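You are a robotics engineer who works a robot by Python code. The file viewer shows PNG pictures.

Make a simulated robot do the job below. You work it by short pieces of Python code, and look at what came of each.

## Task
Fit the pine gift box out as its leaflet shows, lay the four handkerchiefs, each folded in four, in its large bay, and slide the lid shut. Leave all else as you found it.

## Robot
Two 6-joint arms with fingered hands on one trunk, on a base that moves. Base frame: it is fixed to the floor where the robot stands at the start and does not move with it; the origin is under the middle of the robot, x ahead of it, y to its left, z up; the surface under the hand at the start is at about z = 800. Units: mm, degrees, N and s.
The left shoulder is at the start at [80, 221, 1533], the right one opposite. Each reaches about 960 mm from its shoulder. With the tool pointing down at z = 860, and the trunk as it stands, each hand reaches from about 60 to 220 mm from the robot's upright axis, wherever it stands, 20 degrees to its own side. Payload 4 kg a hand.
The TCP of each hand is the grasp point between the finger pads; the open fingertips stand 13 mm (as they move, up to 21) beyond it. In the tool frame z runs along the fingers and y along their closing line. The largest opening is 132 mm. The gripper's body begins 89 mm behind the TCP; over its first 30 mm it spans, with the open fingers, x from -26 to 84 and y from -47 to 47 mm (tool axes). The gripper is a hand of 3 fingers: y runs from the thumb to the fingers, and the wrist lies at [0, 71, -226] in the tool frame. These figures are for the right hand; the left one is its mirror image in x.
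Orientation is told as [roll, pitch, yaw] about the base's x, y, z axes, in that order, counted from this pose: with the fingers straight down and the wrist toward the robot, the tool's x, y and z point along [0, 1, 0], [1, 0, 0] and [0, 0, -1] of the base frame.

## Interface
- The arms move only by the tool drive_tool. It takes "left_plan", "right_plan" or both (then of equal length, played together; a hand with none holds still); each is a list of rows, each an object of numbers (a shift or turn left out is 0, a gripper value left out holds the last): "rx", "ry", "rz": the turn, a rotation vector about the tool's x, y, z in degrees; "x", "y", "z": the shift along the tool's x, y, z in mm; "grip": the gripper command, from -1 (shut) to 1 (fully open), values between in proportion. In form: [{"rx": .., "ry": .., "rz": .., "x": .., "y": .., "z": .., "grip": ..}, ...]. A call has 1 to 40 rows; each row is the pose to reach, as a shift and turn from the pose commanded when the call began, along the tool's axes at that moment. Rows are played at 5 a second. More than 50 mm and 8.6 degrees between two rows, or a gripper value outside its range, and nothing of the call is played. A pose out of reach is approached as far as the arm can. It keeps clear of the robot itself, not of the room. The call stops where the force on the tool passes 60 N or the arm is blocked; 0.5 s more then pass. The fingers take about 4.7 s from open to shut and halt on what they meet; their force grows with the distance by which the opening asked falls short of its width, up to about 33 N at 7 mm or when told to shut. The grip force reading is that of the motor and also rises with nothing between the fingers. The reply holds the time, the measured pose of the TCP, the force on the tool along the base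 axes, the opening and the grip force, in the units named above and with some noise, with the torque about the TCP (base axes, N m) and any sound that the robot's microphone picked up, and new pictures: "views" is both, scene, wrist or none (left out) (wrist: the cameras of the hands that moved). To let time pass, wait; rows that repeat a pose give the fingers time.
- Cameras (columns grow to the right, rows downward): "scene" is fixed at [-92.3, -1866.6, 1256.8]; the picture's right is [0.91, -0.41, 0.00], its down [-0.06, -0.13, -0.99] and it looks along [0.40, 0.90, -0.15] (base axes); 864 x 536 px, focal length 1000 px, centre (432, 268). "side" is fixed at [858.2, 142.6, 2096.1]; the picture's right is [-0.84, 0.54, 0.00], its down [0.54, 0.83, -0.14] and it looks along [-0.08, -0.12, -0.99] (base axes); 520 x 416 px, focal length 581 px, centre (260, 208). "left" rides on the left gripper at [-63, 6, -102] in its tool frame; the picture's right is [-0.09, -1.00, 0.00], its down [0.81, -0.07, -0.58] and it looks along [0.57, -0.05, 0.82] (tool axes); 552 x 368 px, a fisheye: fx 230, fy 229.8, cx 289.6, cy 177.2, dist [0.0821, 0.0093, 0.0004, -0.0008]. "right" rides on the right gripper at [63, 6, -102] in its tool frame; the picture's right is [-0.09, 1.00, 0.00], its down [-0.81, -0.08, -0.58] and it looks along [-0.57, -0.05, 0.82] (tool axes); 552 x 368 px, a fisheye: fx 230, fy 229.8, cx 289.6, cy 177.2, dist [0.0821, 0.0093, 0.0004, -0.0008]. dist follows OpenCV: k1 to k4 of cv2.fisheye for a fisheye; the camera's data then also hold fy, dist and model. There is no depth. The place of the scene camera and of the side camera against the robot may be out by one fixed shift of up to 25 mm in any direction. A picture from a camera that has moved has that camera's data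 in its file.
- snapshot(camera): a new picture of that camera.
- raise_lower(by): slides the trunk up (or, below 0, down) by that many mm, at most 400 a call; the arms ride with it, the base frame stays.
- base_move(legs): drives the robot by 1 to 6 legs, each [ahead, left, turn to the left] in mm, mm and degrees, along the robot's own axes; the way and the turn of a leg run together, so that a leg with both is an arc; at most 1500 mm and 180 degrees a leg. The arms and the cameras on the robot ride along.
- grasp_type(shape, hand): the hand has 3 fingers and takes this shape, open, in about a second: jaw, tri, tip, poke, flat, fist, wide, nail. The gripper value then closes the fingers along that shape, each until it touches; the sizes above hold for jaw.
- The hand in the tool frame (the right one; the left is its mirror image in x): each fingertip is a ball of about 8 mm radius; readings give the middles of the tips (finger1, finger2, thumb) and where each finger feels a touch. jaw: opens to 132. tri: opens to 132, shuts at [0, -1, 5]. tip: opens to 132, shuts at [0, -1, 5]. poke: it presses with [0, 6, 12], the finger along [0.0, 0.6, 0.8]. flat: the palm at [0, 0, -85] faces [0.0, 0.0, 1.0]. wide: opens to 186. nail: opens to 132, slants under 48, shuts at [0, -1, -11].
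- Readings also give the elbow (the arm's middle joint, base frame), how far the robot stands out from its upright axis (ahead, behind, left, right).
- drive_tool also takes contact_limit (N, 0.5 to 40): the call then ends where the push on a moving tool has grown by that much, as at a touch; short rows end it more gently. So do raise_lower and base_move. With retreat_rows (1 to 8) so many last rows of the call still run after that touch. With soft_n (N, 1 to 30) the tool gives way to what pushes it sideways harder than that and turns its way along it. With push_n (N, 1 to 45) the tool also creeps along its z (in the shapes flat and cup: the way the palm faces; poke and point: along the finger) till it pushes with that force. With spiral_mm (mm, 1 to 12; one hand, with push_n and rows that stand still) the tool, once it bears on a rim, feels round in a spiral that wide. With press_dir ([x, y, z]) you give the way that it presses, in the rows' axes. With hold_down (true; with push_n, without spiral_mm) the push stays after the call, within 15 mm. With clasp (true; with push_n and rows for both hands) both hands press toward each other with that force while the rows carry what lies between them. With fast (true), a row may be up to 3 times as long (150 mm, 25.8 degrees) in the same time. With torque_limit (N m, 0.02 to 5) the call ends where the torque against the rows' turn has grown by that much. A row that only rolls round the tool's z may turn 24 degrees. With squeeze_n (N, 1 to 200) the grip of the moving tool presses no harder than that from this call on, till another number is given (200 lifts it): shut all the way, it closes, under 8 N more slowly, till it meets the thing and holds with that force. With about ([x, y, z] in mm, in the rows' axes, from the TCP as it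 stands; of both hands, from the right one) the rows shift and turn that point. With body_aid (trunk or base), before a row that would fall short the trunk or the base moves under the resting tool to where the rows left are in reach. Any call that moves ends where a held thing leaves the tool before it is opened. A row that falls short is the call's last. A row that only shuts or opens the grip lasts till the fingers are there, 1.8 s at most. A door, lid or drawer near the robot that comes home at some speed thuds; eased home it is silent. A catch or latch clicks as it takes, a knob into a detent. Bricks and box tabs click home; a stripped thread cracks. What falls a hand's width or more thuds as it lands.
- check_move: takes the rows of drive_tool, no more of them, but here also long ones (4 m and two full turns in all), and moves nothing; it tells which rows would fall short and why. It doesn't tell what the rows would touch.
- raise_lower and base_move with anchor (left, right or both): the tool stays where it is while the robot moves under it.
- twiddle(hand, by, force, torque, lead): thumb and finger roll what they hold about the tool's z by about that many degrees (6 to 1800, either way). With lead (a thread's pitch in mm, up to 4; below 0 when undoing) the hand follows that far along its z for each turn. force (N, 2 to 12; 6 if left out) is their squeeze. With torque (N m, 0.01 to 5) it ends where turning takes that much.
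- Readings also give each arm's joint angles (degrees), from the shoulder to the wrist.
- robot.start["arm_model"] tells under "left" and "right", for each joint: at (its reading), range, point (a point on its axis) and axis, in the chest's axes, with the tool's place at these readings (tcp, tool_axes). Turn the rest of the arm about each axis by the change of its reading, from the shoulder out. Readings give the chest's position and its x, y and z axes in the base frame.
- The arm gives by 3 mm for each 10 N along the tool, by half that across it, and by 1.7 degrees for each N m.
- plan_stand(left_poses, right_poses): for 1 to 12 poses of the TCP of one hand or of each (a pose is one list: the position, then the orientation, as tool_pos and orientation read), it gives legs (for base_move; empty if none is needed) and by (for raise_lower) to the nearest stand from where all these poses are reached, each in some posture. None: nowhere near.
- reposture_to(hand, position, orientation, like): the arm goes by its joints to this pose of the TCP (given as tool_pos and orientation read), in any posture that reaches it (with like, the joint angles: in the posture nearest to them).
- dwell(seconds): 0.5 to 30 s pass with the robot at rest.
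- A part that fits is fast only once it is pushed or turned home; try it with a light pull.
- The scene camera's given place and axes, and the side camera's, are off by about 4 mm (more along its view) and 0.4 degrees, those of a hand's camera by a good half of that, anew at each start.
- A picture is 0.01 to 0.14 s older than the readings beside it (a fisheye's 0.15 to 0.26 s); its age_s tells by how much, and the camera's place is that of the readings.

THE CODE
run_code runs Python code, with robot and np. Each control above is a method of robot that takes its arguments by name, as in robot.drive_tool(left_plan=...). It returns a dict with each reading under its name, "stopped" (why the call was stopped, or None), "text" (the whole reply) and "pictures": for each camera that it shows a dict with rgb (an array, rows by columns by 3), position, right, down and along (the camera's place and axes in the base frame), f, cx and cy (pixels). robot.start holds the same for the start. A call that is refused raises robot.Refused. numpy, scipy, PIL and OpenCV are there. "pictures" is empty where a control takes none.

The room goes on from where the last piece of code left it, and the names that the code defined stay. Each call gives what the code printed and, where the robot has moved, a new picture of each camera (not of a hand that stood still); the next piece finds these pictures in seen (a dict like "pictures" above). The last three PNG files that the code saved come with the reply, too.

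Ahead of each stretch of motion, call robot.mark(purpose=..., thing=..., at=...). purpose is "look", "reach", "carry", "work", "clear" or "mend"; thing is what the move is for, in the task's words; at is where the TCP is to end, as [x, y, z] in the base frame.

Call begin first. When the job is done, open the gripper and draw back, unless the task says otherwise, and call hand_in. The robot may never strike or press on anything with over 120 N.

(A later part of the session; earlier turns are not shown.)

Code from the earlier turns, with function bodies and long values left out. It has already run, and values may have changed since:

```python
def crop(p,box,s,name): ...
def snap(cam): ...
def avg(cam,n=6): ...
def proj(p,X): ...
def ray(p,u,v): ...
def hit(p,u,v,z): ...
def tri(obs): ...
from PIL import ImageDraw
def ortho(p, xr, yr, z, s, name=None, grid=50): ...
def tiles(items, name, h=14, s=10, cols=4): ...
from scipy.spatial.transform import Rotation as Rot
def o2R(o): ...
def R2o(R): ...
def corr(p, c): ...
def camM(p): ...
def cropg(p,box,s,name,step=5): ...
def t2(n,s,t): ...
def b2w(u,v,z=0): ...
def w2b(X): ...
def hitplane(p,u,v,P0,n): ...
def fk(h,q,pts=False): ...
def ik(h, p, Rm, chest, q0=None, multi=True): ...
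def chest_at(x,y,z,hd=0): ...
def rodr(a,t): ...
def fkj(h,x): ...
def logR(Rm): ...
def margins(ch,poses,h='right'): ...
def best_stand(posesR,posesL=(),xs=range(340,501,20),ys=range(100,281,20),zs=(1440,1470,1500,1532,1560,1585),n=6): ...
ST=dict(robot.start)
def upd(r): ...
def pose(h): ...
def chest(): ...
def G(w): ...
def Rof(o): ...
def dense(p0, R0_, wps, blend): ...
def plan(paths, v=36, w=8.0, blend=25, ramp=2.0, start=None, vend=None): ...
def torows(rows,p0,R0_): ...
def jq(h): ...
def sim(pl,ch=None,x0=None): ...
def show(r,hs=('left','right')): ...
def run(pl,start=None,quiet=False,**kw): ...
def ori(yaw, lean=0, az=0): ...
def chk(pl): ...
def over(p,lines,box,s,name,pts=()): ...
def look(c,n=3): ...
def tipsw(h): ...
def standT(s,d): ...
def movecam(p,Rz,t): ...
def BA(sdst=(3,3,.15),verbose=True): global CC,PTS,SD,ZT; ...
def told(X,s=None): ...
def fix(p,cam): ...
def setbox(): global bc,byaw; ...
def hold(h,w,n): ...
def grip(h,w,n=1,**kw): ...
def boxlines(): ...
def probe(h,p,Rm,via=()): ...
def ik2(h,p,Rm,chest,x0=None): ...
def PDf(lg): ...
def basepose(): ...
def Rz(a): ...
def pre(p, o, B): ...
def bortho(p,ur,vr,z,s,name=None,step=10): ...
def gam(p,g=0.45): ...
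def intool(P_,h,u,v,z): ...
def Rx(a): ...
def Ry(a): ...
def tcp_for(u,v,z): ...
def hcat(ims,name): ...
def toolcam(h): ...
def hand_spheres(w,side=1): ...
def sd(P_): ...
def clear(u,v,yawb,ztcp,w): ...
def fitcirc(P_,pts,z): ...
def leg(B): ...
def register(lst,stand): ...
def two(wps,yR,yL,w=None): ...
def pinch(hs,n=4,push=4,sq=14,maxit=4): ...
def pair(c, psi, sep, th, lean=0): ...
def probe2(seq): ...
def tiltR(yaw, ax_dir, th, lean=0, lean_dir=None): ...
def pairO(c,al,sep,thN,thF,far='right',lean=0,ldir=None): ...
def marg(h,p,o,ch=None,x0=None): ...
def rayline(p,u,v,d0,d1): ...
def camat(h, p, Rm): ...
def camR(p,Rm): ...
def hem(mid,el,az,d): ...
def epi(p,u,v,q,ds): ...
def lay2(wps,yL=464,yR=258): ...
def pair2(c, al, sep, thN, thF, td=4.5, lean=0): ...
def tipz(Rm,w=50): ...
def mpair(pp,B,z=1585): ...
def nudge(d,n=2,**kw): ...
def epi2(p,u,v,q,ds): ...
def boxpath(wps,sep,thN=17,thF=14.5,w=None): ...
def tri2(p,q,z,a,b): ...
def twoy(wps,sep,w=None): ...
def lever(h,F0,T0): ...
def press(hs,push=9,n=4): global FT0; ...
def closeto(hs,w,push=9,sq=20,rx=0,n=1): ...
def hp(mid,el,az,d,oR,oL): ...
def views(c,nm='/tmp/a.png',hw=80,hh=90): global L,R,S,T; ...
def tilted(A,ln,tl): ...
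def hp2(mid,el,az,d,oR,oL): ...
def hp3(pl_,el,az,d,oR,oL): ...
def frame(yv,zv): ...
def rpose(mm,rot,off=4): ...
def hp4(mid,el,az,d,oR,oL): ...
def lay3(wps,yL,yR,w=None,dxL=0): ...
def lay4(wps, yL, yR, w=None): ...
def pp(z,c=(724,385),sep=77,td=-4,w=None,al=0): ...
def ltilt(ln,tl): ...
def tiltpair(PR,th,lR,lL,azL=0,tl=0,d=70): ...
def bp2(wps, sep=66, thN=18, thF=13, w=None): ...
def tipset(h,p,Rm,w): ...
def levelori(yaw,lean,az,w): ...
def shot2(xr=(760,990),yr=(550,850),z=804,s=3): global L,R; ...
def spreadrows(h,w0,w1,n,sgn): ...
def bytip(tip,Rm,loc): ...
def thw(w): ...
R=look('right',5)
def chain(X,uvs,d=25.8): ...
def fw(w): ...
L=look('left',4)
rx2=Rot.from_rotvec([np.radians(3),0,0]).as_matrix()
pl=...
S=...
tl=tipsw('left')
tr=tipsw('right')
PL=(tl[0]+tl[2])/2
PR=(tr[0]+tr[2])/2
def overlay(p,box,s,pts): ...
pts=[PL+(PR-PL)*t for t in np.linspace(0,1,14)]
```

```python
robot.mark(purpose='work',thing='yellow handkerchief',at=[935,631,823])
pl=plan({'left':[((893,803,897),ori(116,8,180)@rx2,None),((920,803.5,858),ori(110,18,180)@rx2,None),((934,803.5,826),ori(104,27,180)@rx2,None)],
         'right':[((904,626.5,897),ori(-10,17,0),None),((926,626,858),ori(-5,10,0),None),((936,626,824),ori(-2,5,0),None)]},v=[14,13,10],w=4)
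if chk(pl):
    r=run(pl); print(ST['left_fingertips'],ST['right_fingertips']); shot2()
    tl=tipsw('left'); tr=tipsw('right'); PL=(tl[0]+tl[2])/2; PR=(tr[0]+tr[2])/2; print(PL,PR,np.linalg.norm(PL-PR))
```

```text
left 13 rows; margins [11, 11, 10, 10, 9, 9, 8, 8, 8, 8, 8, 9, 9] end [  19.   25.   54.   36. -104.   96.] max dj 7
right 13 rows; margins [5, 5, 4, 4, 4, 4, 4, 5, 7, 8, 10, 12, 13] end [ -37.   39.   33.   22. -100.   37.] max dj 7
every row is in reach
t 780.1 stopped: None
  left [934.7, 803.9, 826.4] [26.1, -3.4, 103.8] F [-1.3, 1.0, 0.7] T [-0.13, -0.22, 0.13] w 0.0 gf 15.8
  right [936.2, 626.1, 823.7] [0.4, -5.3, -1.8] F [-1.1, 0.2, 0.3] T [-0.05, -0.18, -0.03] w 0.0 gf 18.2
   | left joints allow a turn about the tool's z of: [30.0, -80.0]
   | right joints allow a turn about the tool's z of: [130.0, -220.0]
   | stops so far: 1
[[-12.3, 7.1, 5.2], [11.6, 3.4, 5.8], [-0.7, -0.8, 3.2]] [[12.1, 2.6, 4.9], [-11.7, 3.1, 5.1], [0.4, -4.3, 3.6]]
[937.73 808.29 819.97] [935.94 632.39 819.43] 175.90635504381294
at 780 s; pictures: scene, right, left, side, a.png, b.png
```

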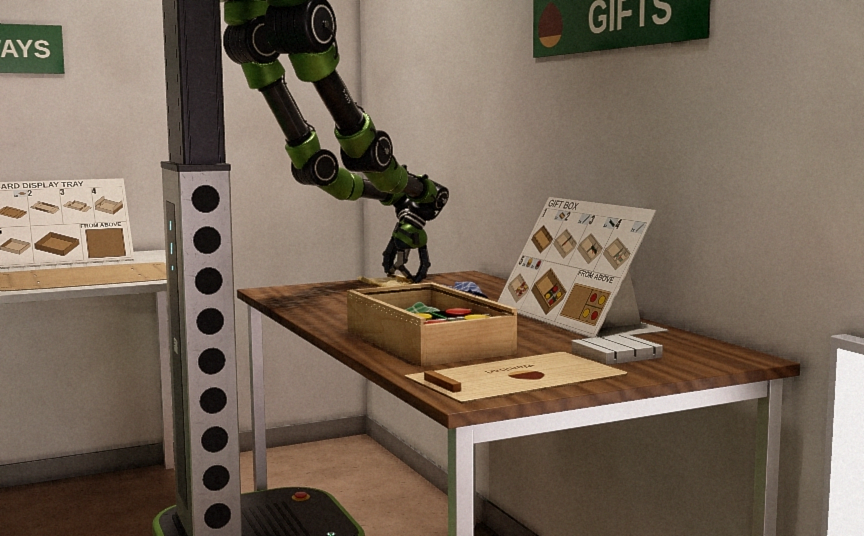

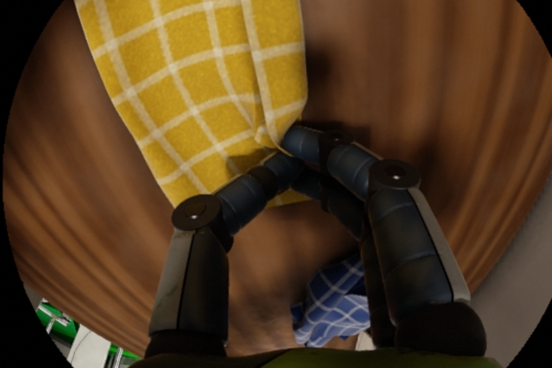

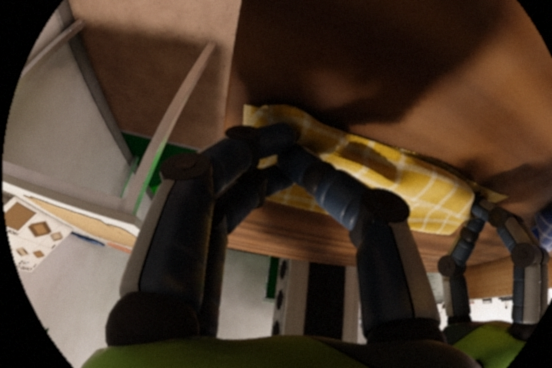

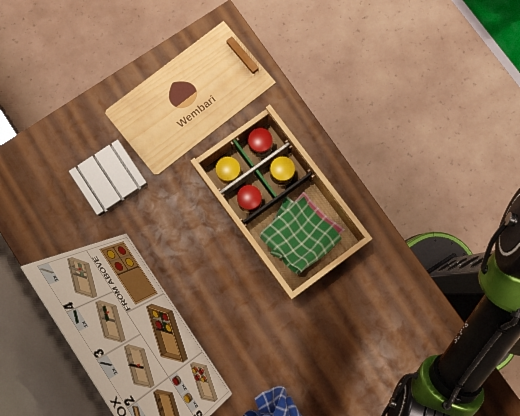

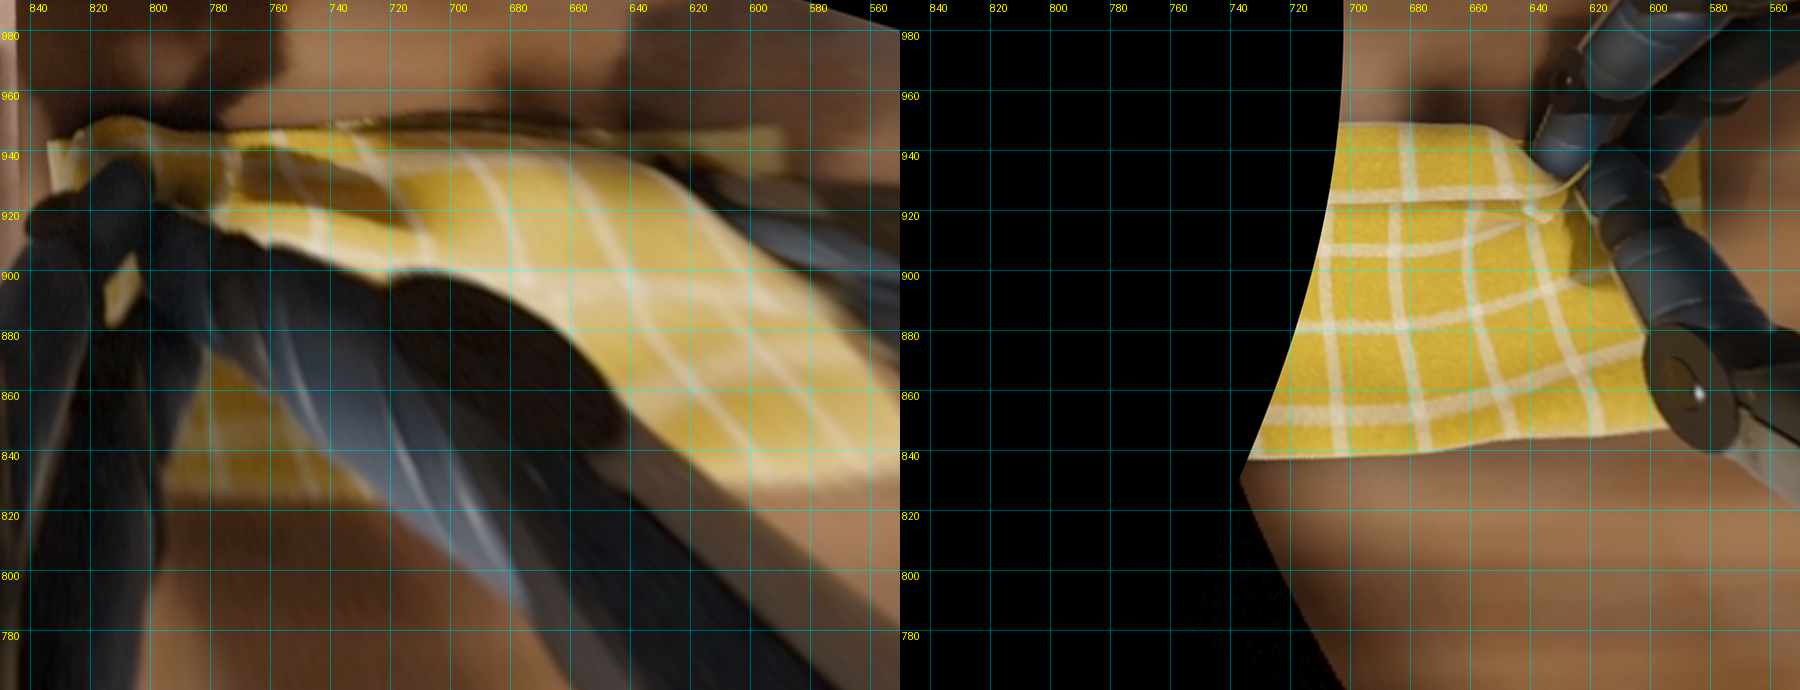

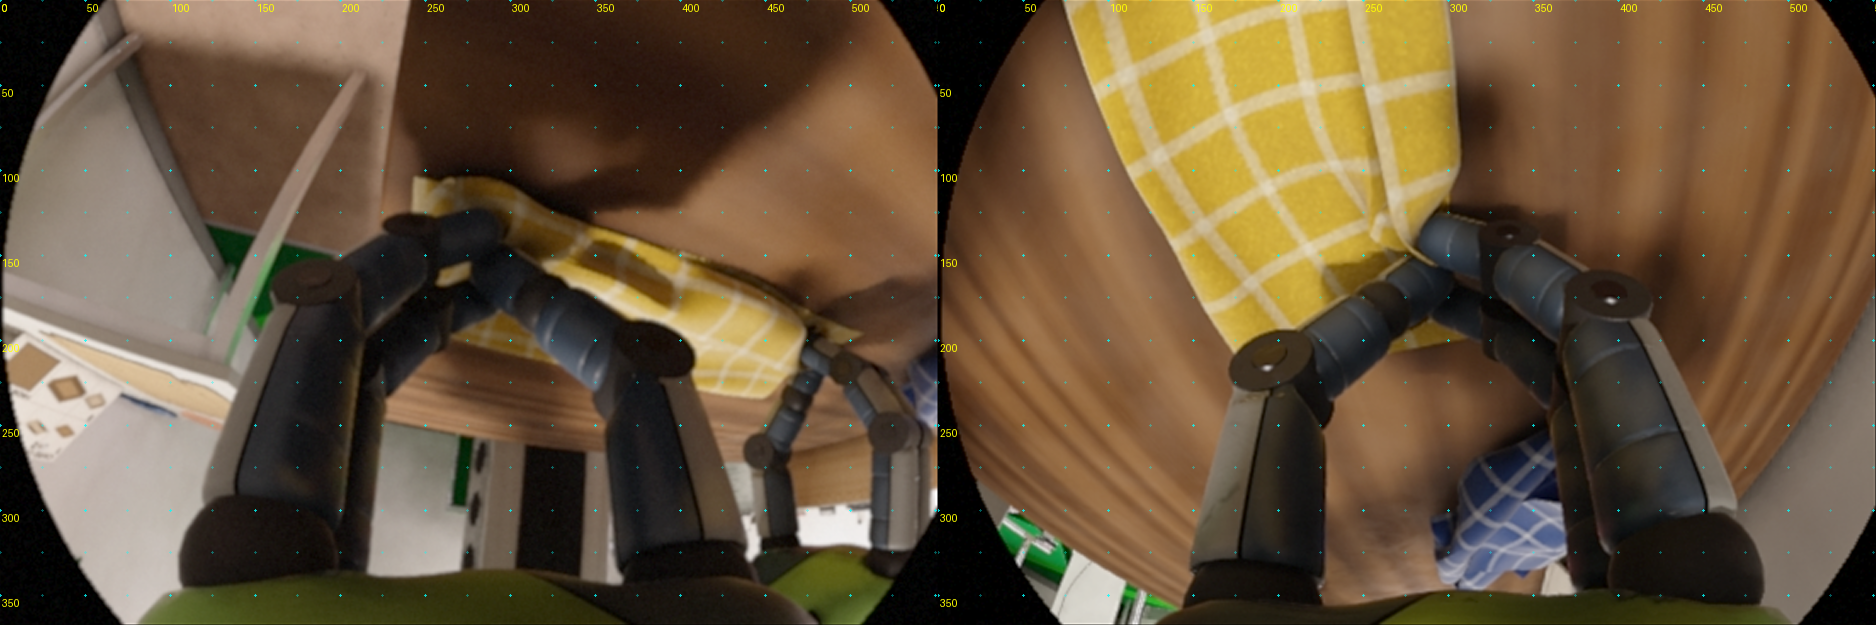

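```python
wl=[((905,803.5,880),ori(110,12,180)),((855,803.5,922),ori(120,2,180)),((812,803.5,920),ori(126,0,180)),((788,803.5,895),ori(128,2,180))]
wr=[((905,627,880),ori(-8,15,0)),((855,627,922),ori(-19,23,0)),((812,627,920),ori(-24,23,0)),((788,627,895),ori(-22,20,0))]
pl=plan({'left':[(p,o@rx2,None) for p,o in wl],'right':[(p,o,None) for p,o in wr]},v=20,w=6)
for (pl_,Rl,_),(pr_,Rr,_) in list(zip(pl['left'],pl['right']))[::3]:
    print(round(np.linalg.norm((pl_+Rl@np.array([-6.5,3,4.2]))-(pr_+Rr@np.array([6.2,-0.8,4.2]))),1),end=' ')
print()
if chk(pl):
    r=run(pl); print(ST['left_fingertips'],ST['right_fingertips']); shot2()
    S=look('scene'); c1=np.ravel(proj(S,np.array([850,700,860.])))
    cropg(gam(S,0.7),(c1[0]-45,c1[1]-45,c1[0]+45,c1[1]+30),10,'/tmp/c.png',5)
```

```text
175.8 175.2 175.7 176.6 176.6 
left 13 rows; margins [8, 7, 7, 7, 7, 8, 9, 11, 12, 9, 7, 6, 5] end [ 35. -18. 118.  42. -97. 101.] max dj 10
right 13 rows; margins [11, 8, 6, 5, 4, 5, 6, 8, 8, 11, 11, 11, 12] end [ -53.    5.   98.   23. -101.   77.] max dj 11
every row is in reach
t 783.1 stopped: None
  left [788.3, 803.3, 895.1] [1.4, 1.7, 128.2] F [0.0, 0.3, -0.2] T [-0.03, 0.0, 0.01] w 0.0 gf 15.7
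  right [788.5, 627.0, 896.0] [7.9, -18.5, -23.6] F [-0.9, -0.9, -1.2] T [0.09, -0.17, 0.03] w 0.0 gf 17.8
   | left joints allow a turn about the tool's z of: [20.0, -30.0]
   | right joints allow a turn about the tool's z of: [90.0, -20.0]
   | stops so far: 1
[[-12.0, 7.2, 4.7], [11.6, 3.4, 5.8], [-0.7, -0.8, 3.2]] [[12.1, 2.6, 4.9], [-11.6, 2.2, 4.9], [0.4, -4.3, 3.6]]
at 783 s; pictures: scene, right, left, side, a.png, b.png, c.png
```

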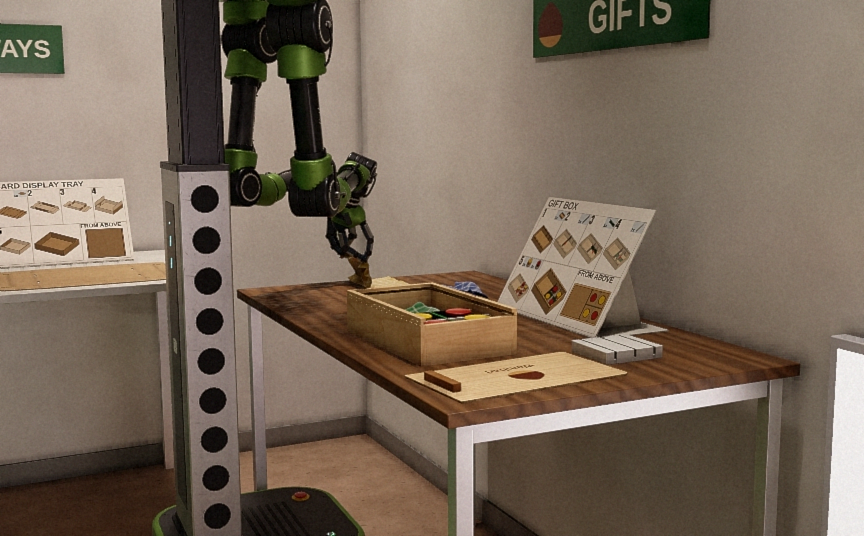

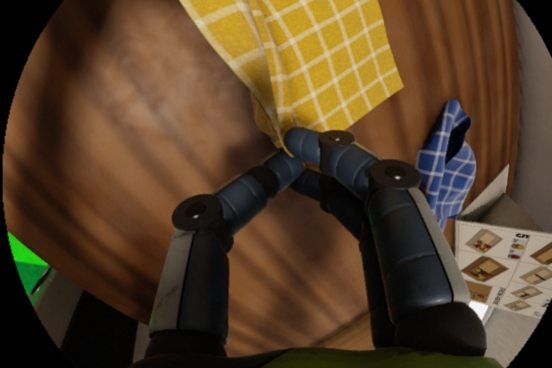

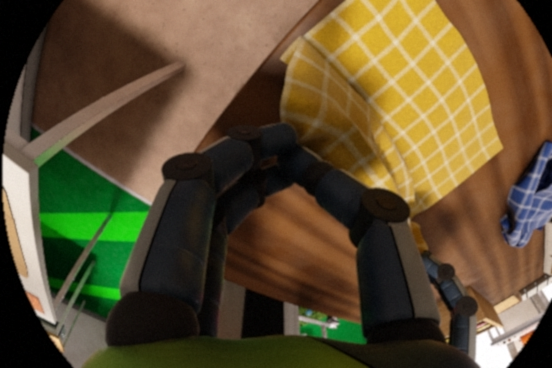

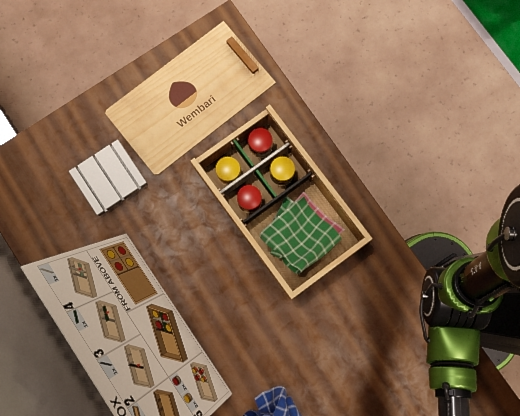

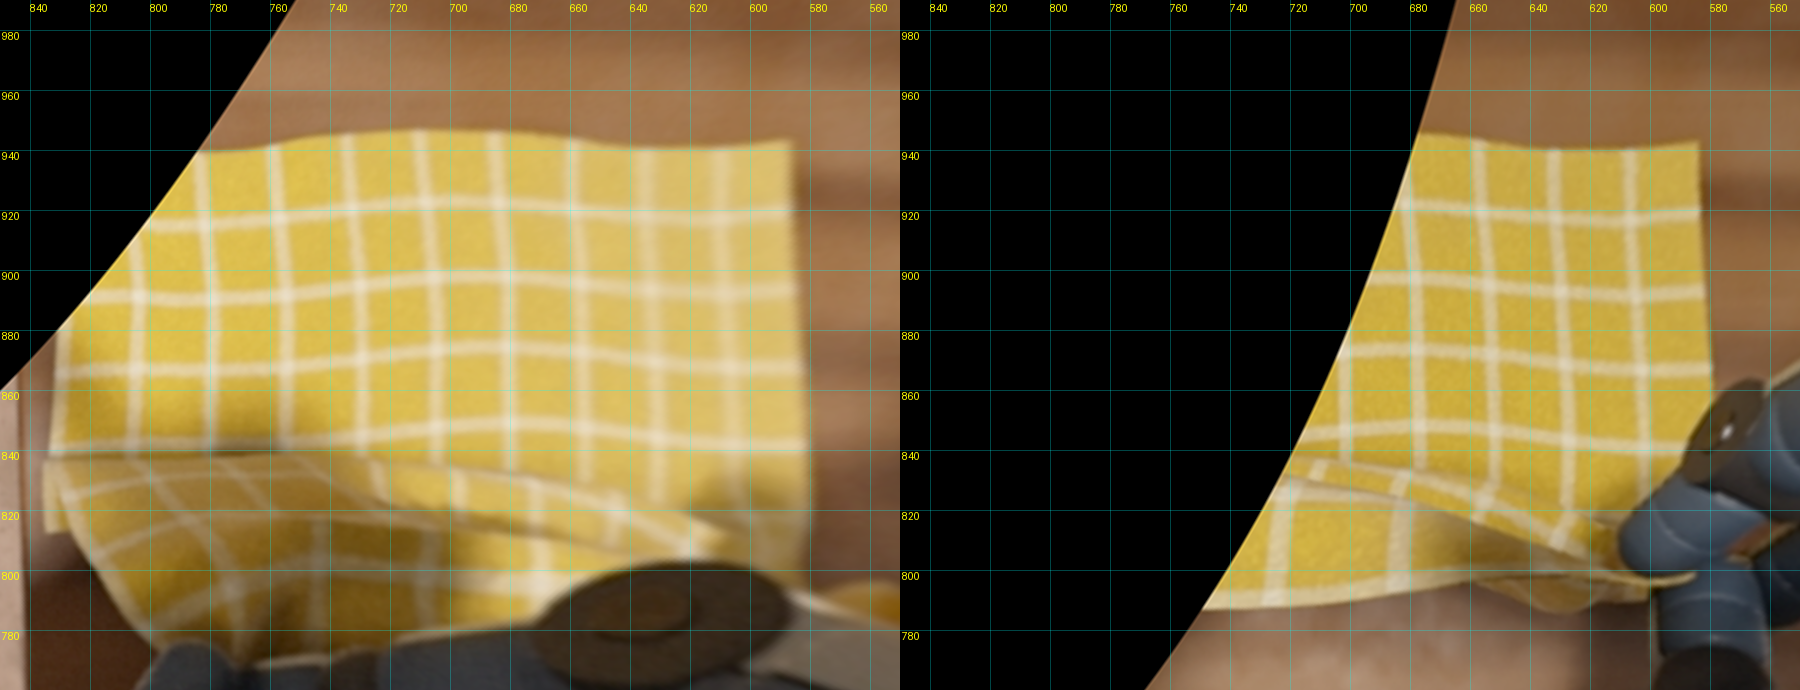

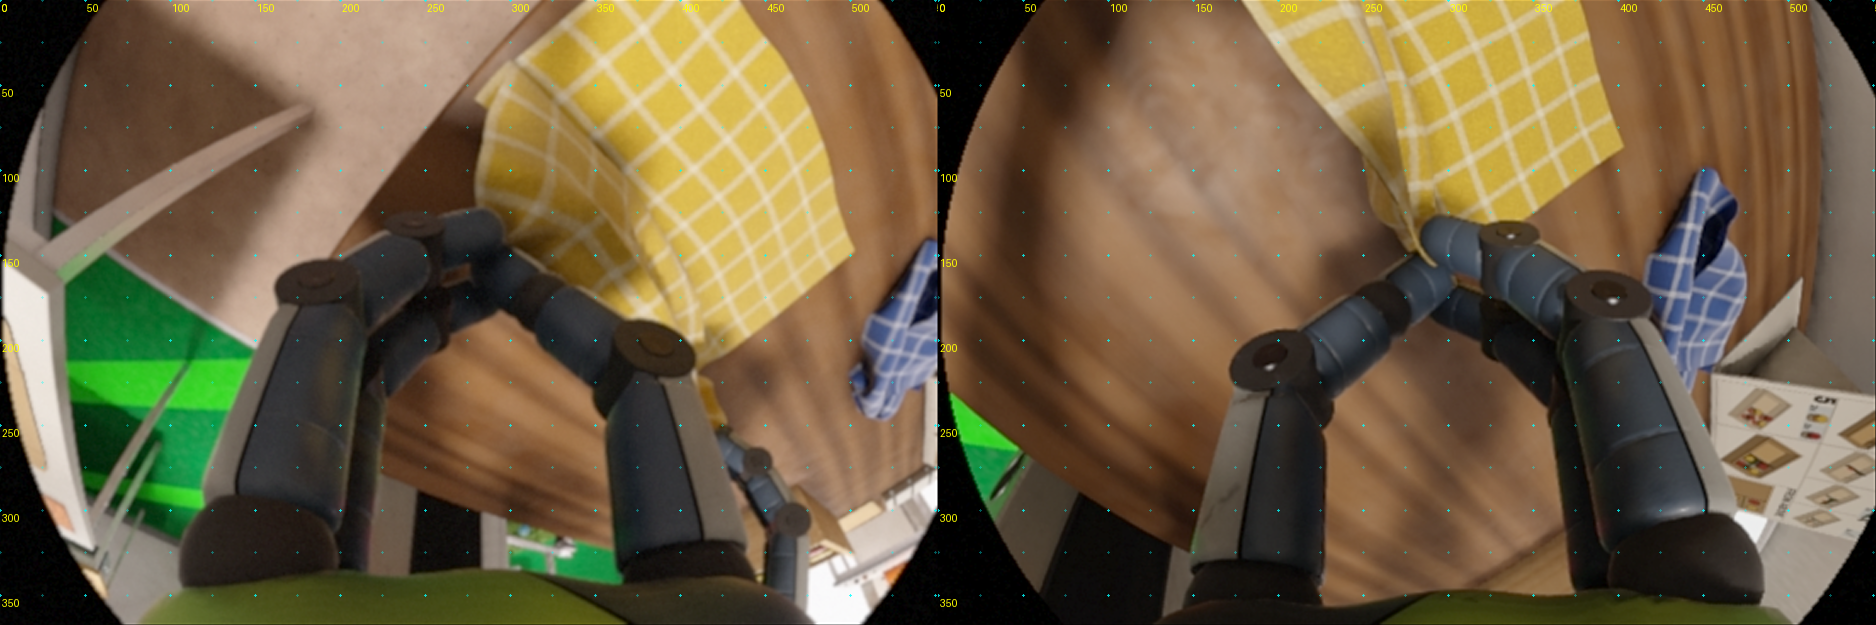

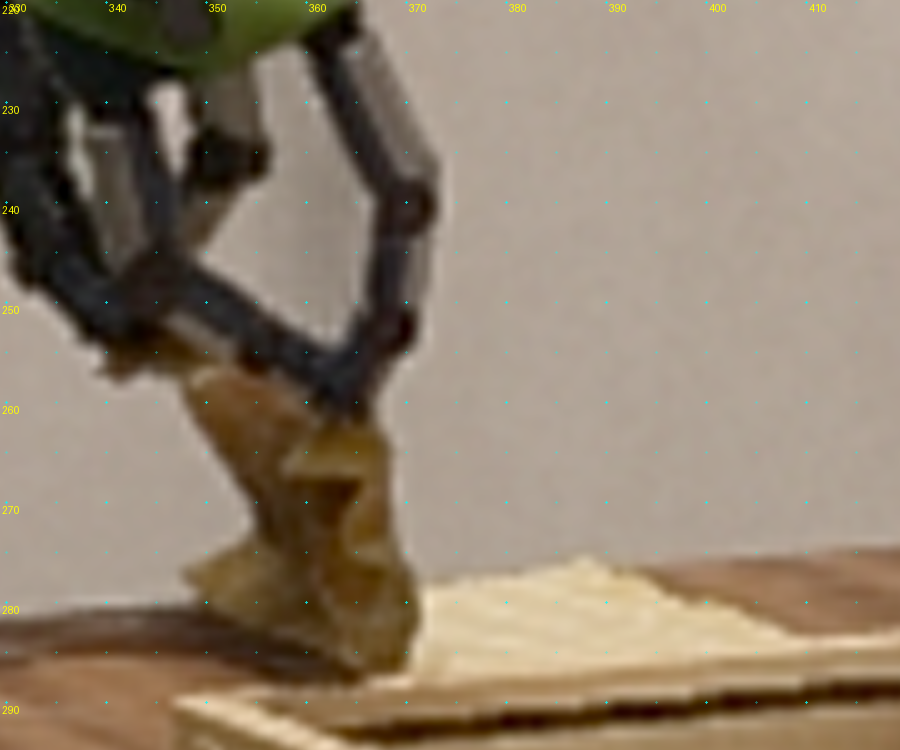

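```python
wl=[((815,803.5,908),ori(126,2,180)),((855,803.5,888),ori(120,8,180)),((892,803.5,857),ori(112,18,180)),((918,803.5,834),ori(106,26,180)),((938,803.5,826),ori(104,27,180))]
wr=[((815,627,908),ori(-22,21,0)),((855,627,888),ori(-15,17,0)),((892,626.5,857),ori(-6,10,0)),((918,626,833),ori(0,5,0)),((939,626,824),ori(0,5,0))]
pl=plan({'left':[(p,o@rx2,None) for p,o in wl],'right':[(p,o,None) for p,o in wr]},v=[14,16,16,13,9],w=5,blend=12)
for (pl_,Rl,_),(pr_,Rr,_) in list(zip(pl['left'],pl['right']))[::3]:
    print(round(np.linalg.norm((pl_+Rl@np.array([-6.5,3,4.2]))-(pr_+Rr@np.array([6.2,-0.8,4.2]))),1),end=' ')
print()
if chk(pl):
    r=run(pl); print(ST['left_fingertips'],ST['right_fingertips']); shot2()
```

```text
176.5 176.4 175.9 175.8 175.7 175.6 
left 16 rows; margins [6, 7, 9, 13, 13, 12, 10, 9, 8, 7, 7, 7, 8, 9, 9, 10] end [  19.   26.   52.   36. -103.   96.] max dj 8
right 16 rows; margins [11, 11, 10, 9, 7, 6, 5, 5, 4, 4, 5, 7, 9, 11, 13, 14] end [-37.  41.  29.  20. -99.  35.] max dj 8
every row is in reach
t 787.0 stopped: None
  left [937.1, 803.3, 825.6] [26.3, -3.5, 103.9] F [-1.6, 1.3, 1.0] T [-0.17, -0.29, 0.15] w 0.0 gf 16.1
  right [938.7, 627.4, 823.3] [-0.1, -5.0, 0.1] F [-0.3, -0.6, 0.4] T [0.06, -0.05, -0.04] w 0.0 gf 17.8
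   | left joints allow a turn about the tool's z of: [40.0, -80.0]
   | right joints allow a turn about the tool's z of: [130.0, -20.0]
   | stops so far: 1
[[-12.0, 7.2, 4.7], [11.6, 3.4, 5.8], [-0.7, -0.8, 3.2]] [[12.1, 2.6, 4.9], [-11.8, 2.9, 4.0], [0.4, -4.3, 3.6]]
at 787 s; pictures: scene, right, left, side, a.png, b.png
```

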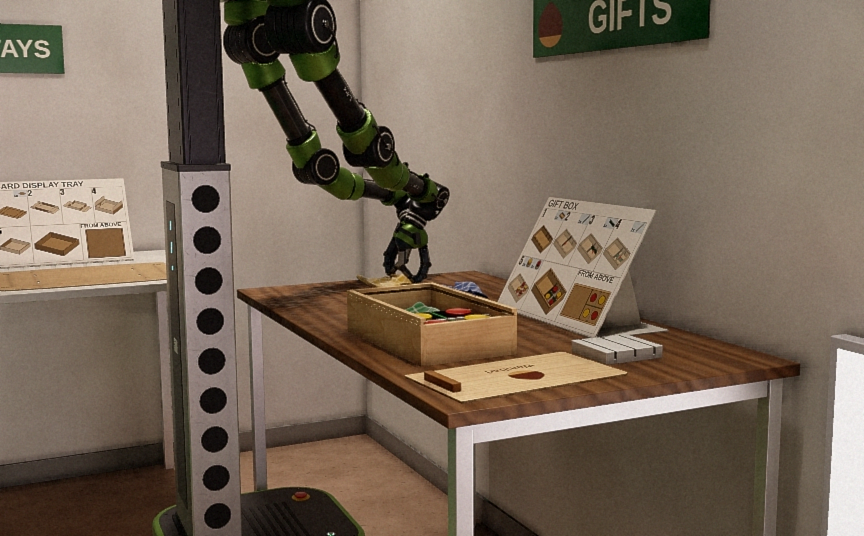

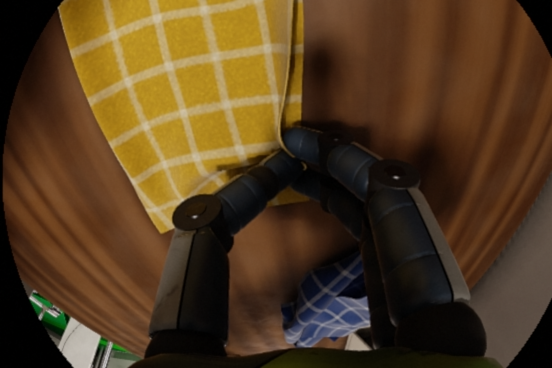

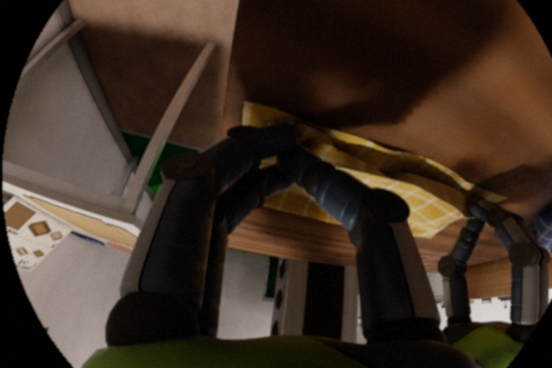

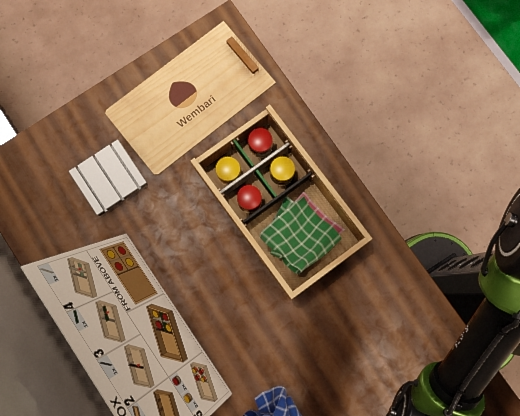

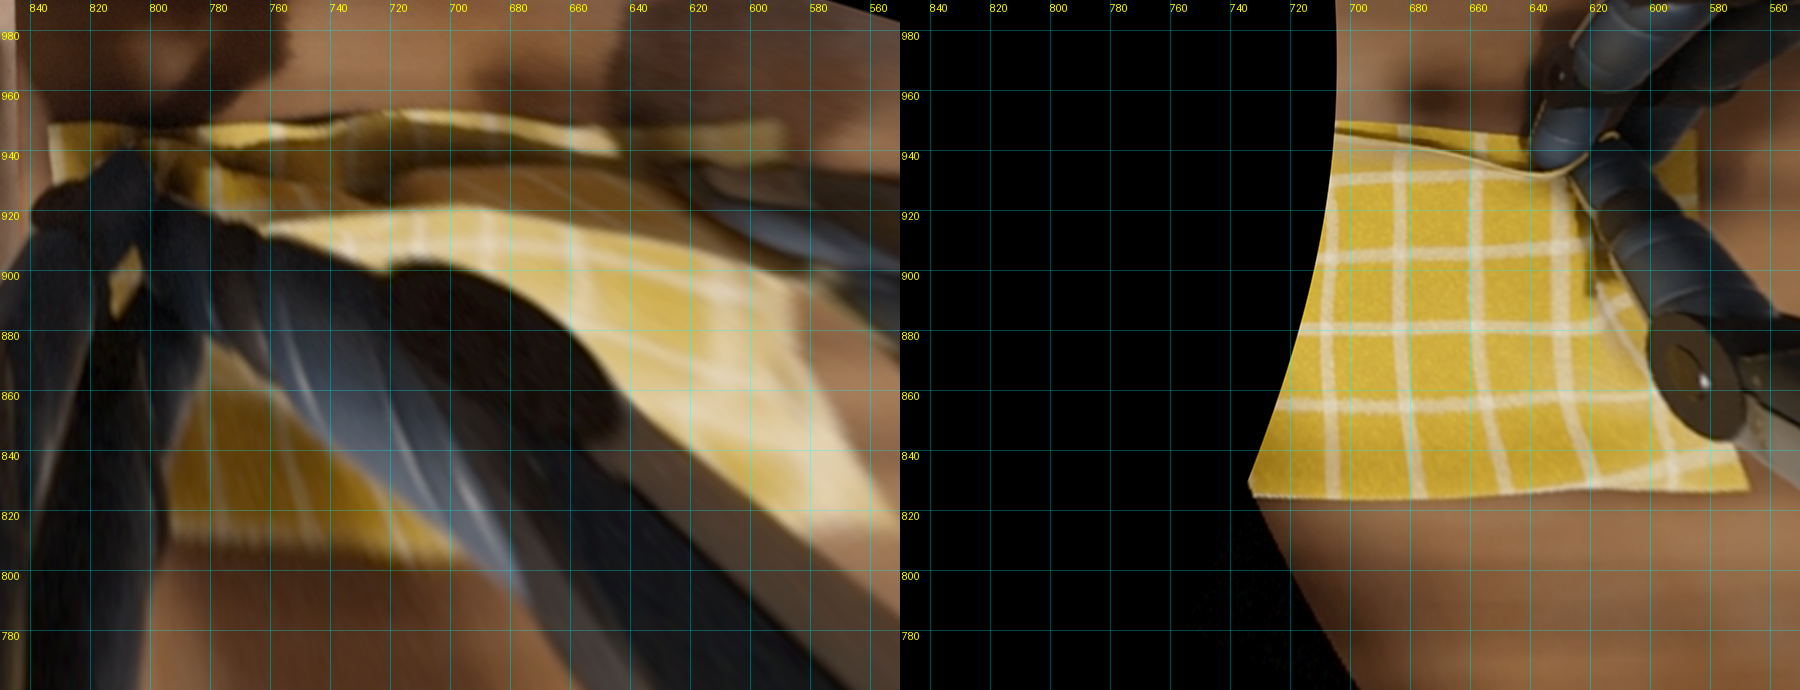

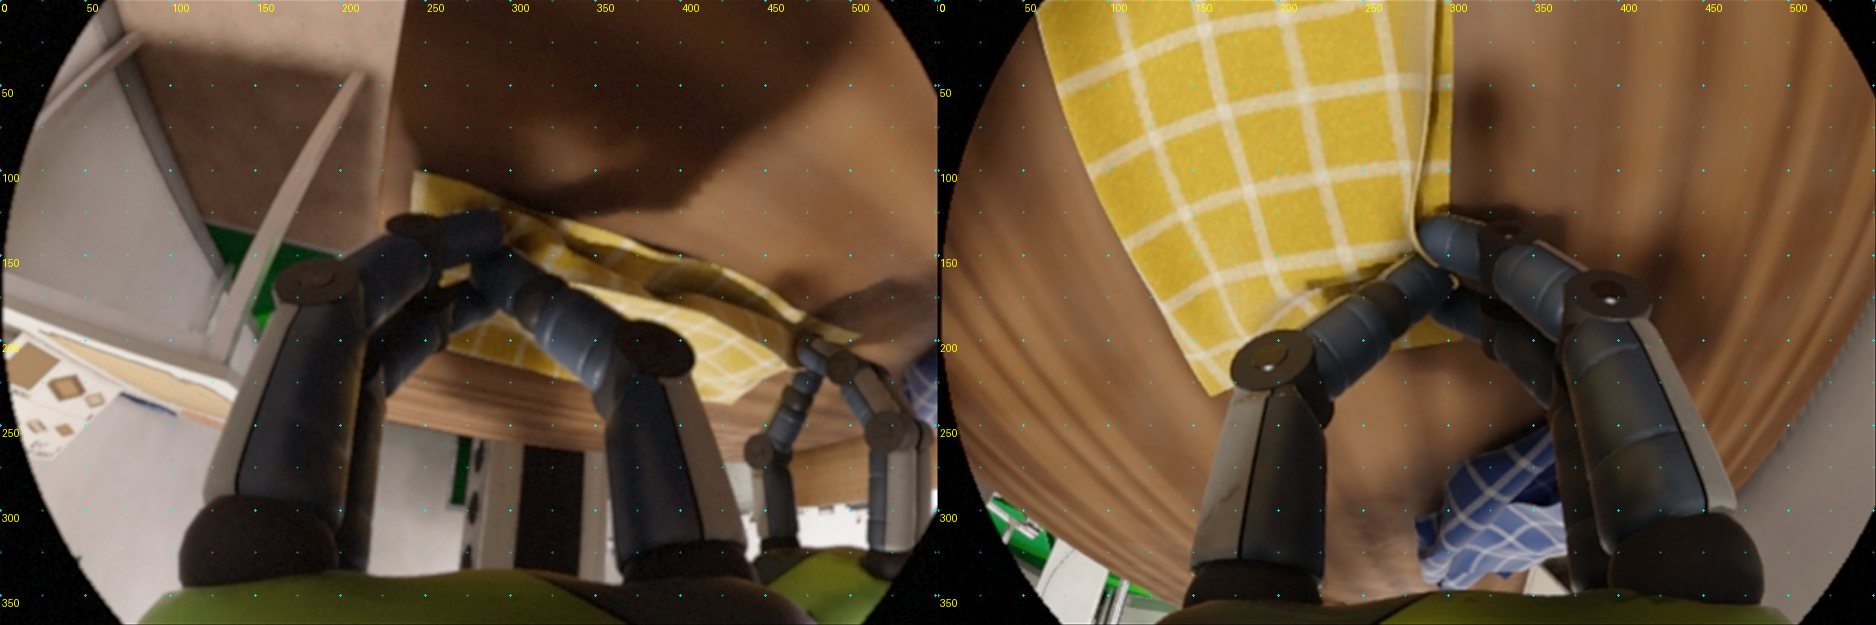

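```python
robot.mark(purpose='clear',thing='yellow handkerchief',at=[880,640,900])
oLe=ori(104,27,180)@rx2
pl=plan({'left':[((943,803.5,824),oLe,12),((948,803.5,823.5),oLe,22)],'right':[((949,627,821.5),ori(0,6,0),12),((962,627,822),ori(0,9,0),22)]},v=3.5,ramp=0.01,blend=2)
if chk(pl):
    r=run(pl,squeeze_n=20,quiet=True); print(r['stopped'])
    pl=plan({'left':[((953,803,850),ori(104,20,180),26),((935,790,900),ori(100,12,180),34)],'right':[((966,627,850),ori(-6,12,0),26),((905,640,905),ori(-55,16,10),34)]},v=[12,28])
    if chk(pl):
        r=run(pl); shot2()
```

```text
left 7 rows; margins [10, 10, 10, 11, 11, 11, 11] end [  19.   28.   49.   36. -102.   96.] max dj 3
right 7 rows; margins [14, 15, 16, 17, 17, 18, 18] end [-37.  43.  26.  18. -95.  34.] max dj 5
every row is in reach
None
left 11 rows; margins [11, 10, 8, 7, 6, 5, 4, 3, 2, 2, 1] end [  18.   13.   86.   39. -112.   97.] max dj 7
right 11 rows; margins [16, 14, 12, 11, 12, 14, 17, 20, 24, 27, 28] end [-40.  13.  87.  32. -85.  91.] max dj 8
every row is in reach
t 792.8 stopped: None
  left [935.4, 790.1, 900.4] [11.8, -2.2, 100.1] F [-0.3, 0.4, 0.1] T [-0.06, -0.05, 0.02] w 34.2 gf 0.1
  right [904.7, 639.9, 905.4] [14.8, -6.7, -56.0] F [-1.2, -1.8, -0.6] T [0.26, -0.2, -0.02] w 33.6 gf 0.0
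   | left joints allow a turn about the tool's z of: [0.0, -80.0]
   | right joints allow a turn about the tool's z of: [70.0, -50.0]
   | stops so far: 1
at 793 s; pictures: scene, right, left, side, a.png, b.png
```

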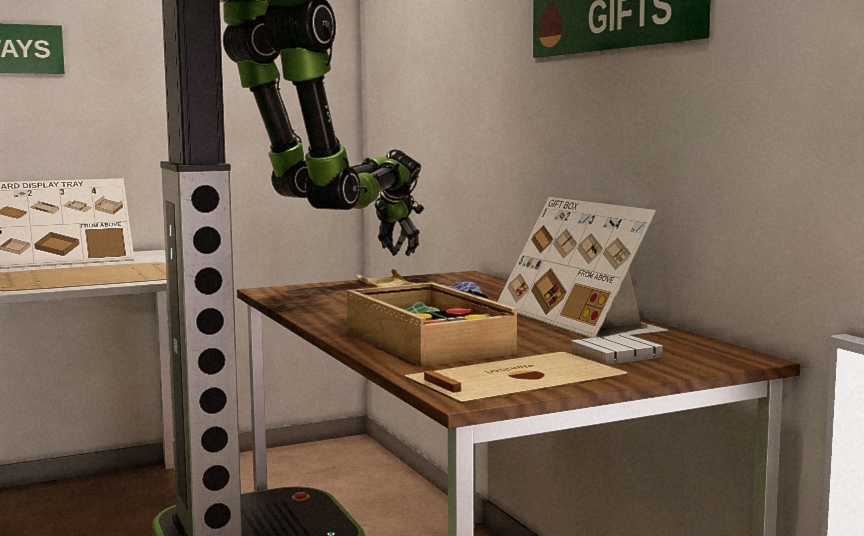

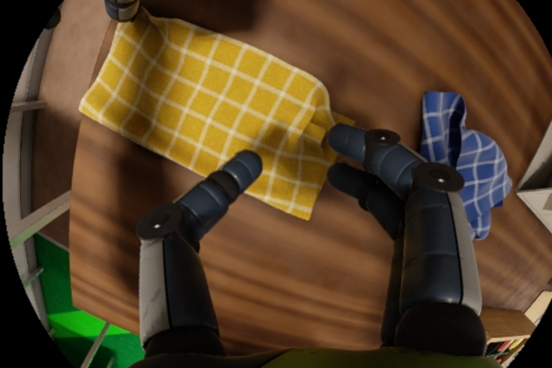

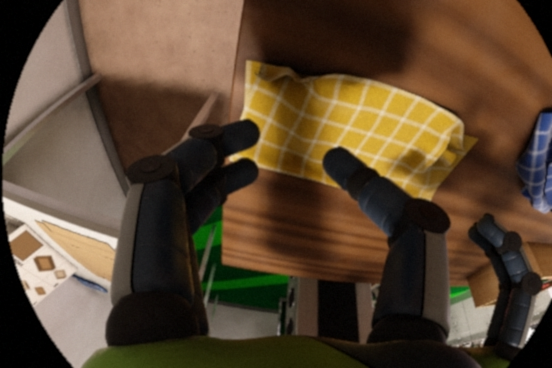

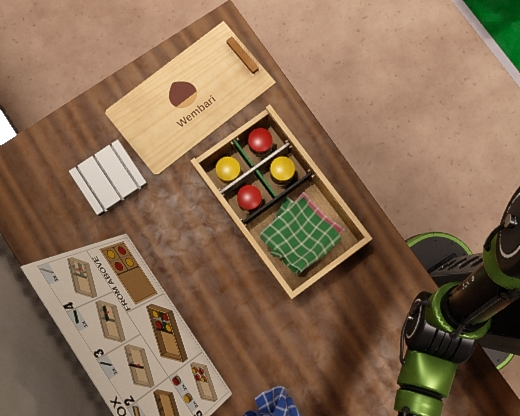

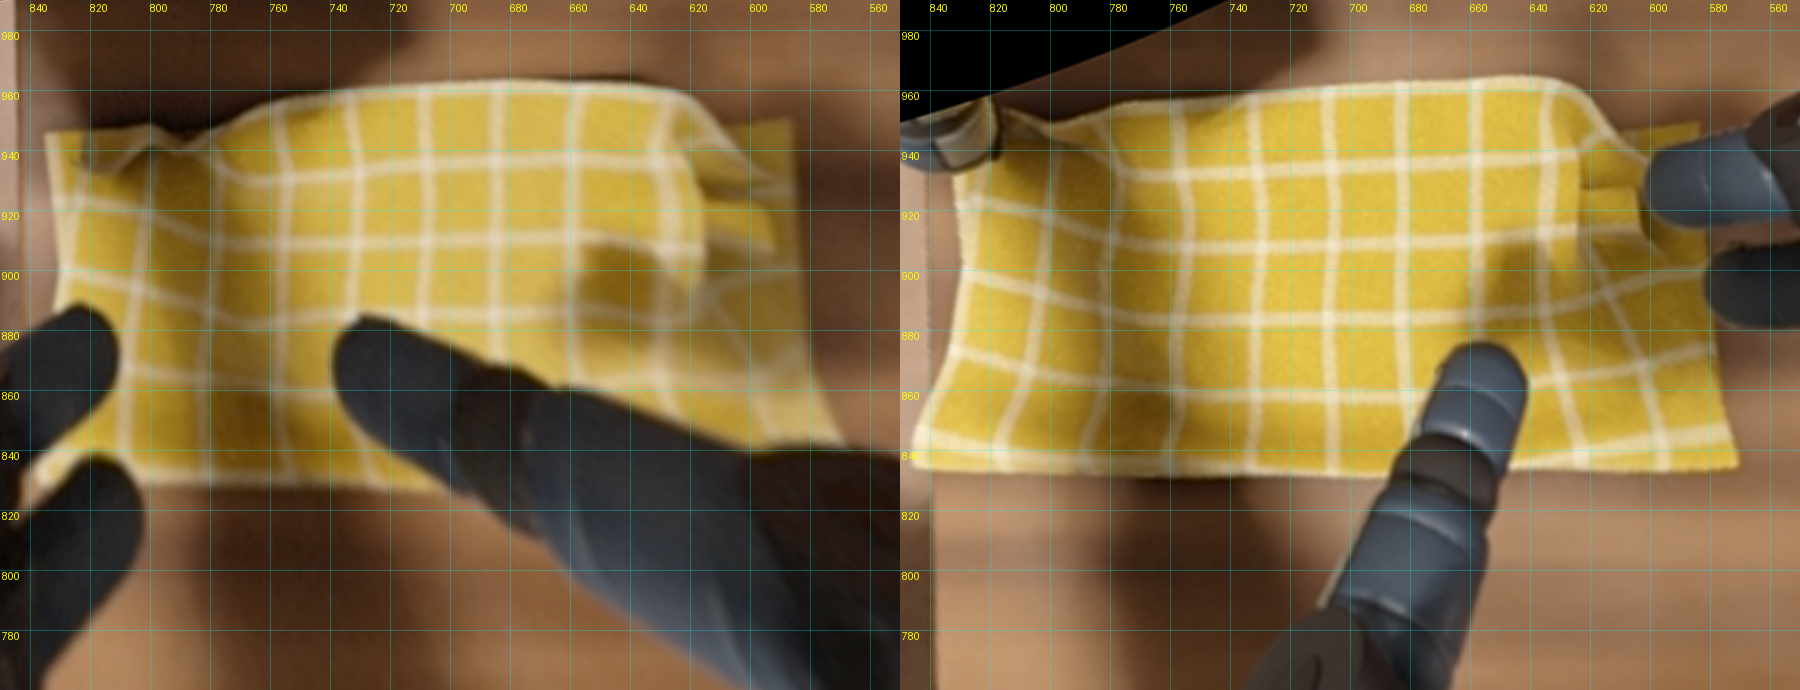

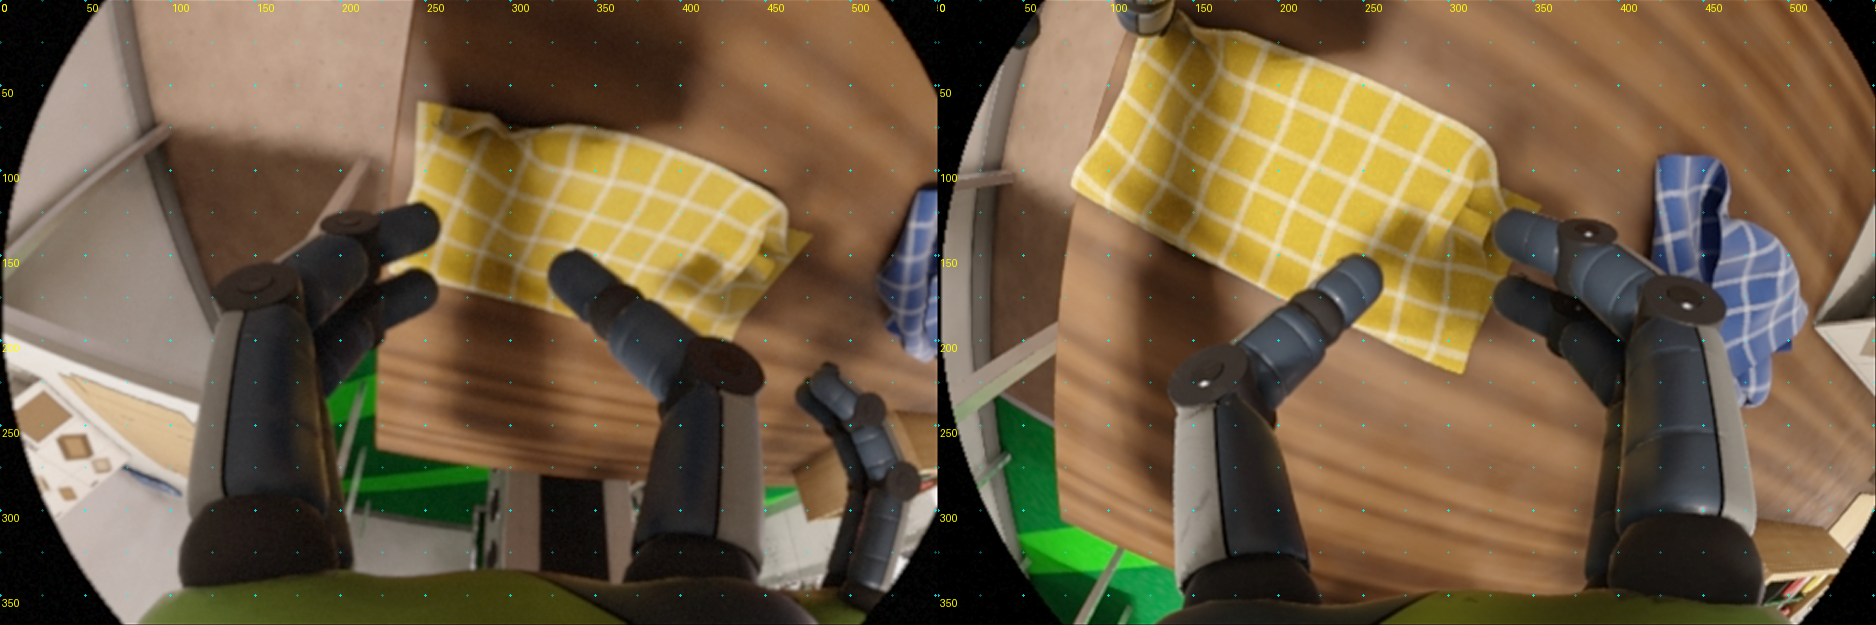

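```python
oR,tR=levelori(-90,16,0,34); oL,tL=levelori(90,14,180,40); print(tR.round(1),tL.round(1))
pR=np.array([858,709,811.5-tR[2,2]]); print((pR+tR).round(1))
robot.mark(purpose='reach',thing='yellow handkerchief',at=[float(v) for v in pR])
pl=plan({'right':[(pR+[4,-14,48],ori(-84,16,0),34),(pR+[0,0,9],oR,34)],'left':[((950,745,885),ori(94,14,180),40),((950,716,865),oL,40)]},v=[24,14])
if chk(pl):
    r=run(pl); print([t.round(1) for t in tipsw('right')]); shot2()
```

```text
[[ 12.3 -25.3   0.5]
 [-10.7 -25.3  -6.1]
 [  1.7  25.1  -6.1]] [[-12.4  28.3  -0.1]
 [ 10.9  28.3  -5.9]
 [ -1.5 -28.2  -5.9]]
[[870.3 683.7 818.1]
 [847.3 683.7 811.5]
 [859.7 734.1 811.5]]
right 9 rows; margins [30, 35, 43, 43, 43, 42, 39, 36, 35] end [-55.  14.  72.  12. -50. 135.] max dj 9
left 9 rows; margins [2, 2, 2, 3, 3, 4, 5, 6, 6] end [   7.   16.   77.   36. -107.   95.] max dj 2
every row is in reach
t 795.0 stopped: None
  right [858.9, 709.3, 826.4] [15.8, -4.5, -91.1] F [-1.7, -1.1, 0.2] T [0.12, -0.26, 0.01] w 33.6 gf 0.0
  left [949.5, 716.1, 865.4] [13.9, -3.8, 88.9] F [-0.9, 0.9, 1.1] T [-0.12, -0.18, 0.05] w 39.7 gf 0.1
   | left joints allow a turn about the tool's z of: [10.0, -40.0]
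   | right joints allow a turn about the tool's z of: [20.0, -30.0]
   | stops so far: 1
[array([871.3, 684.2, 826.9]), array([848.5, 683.7, 820.3]), array([860.5, 735.6, 820.8])]
at 795 s; pictures: scene, right, left, side, a.png, b.png
```

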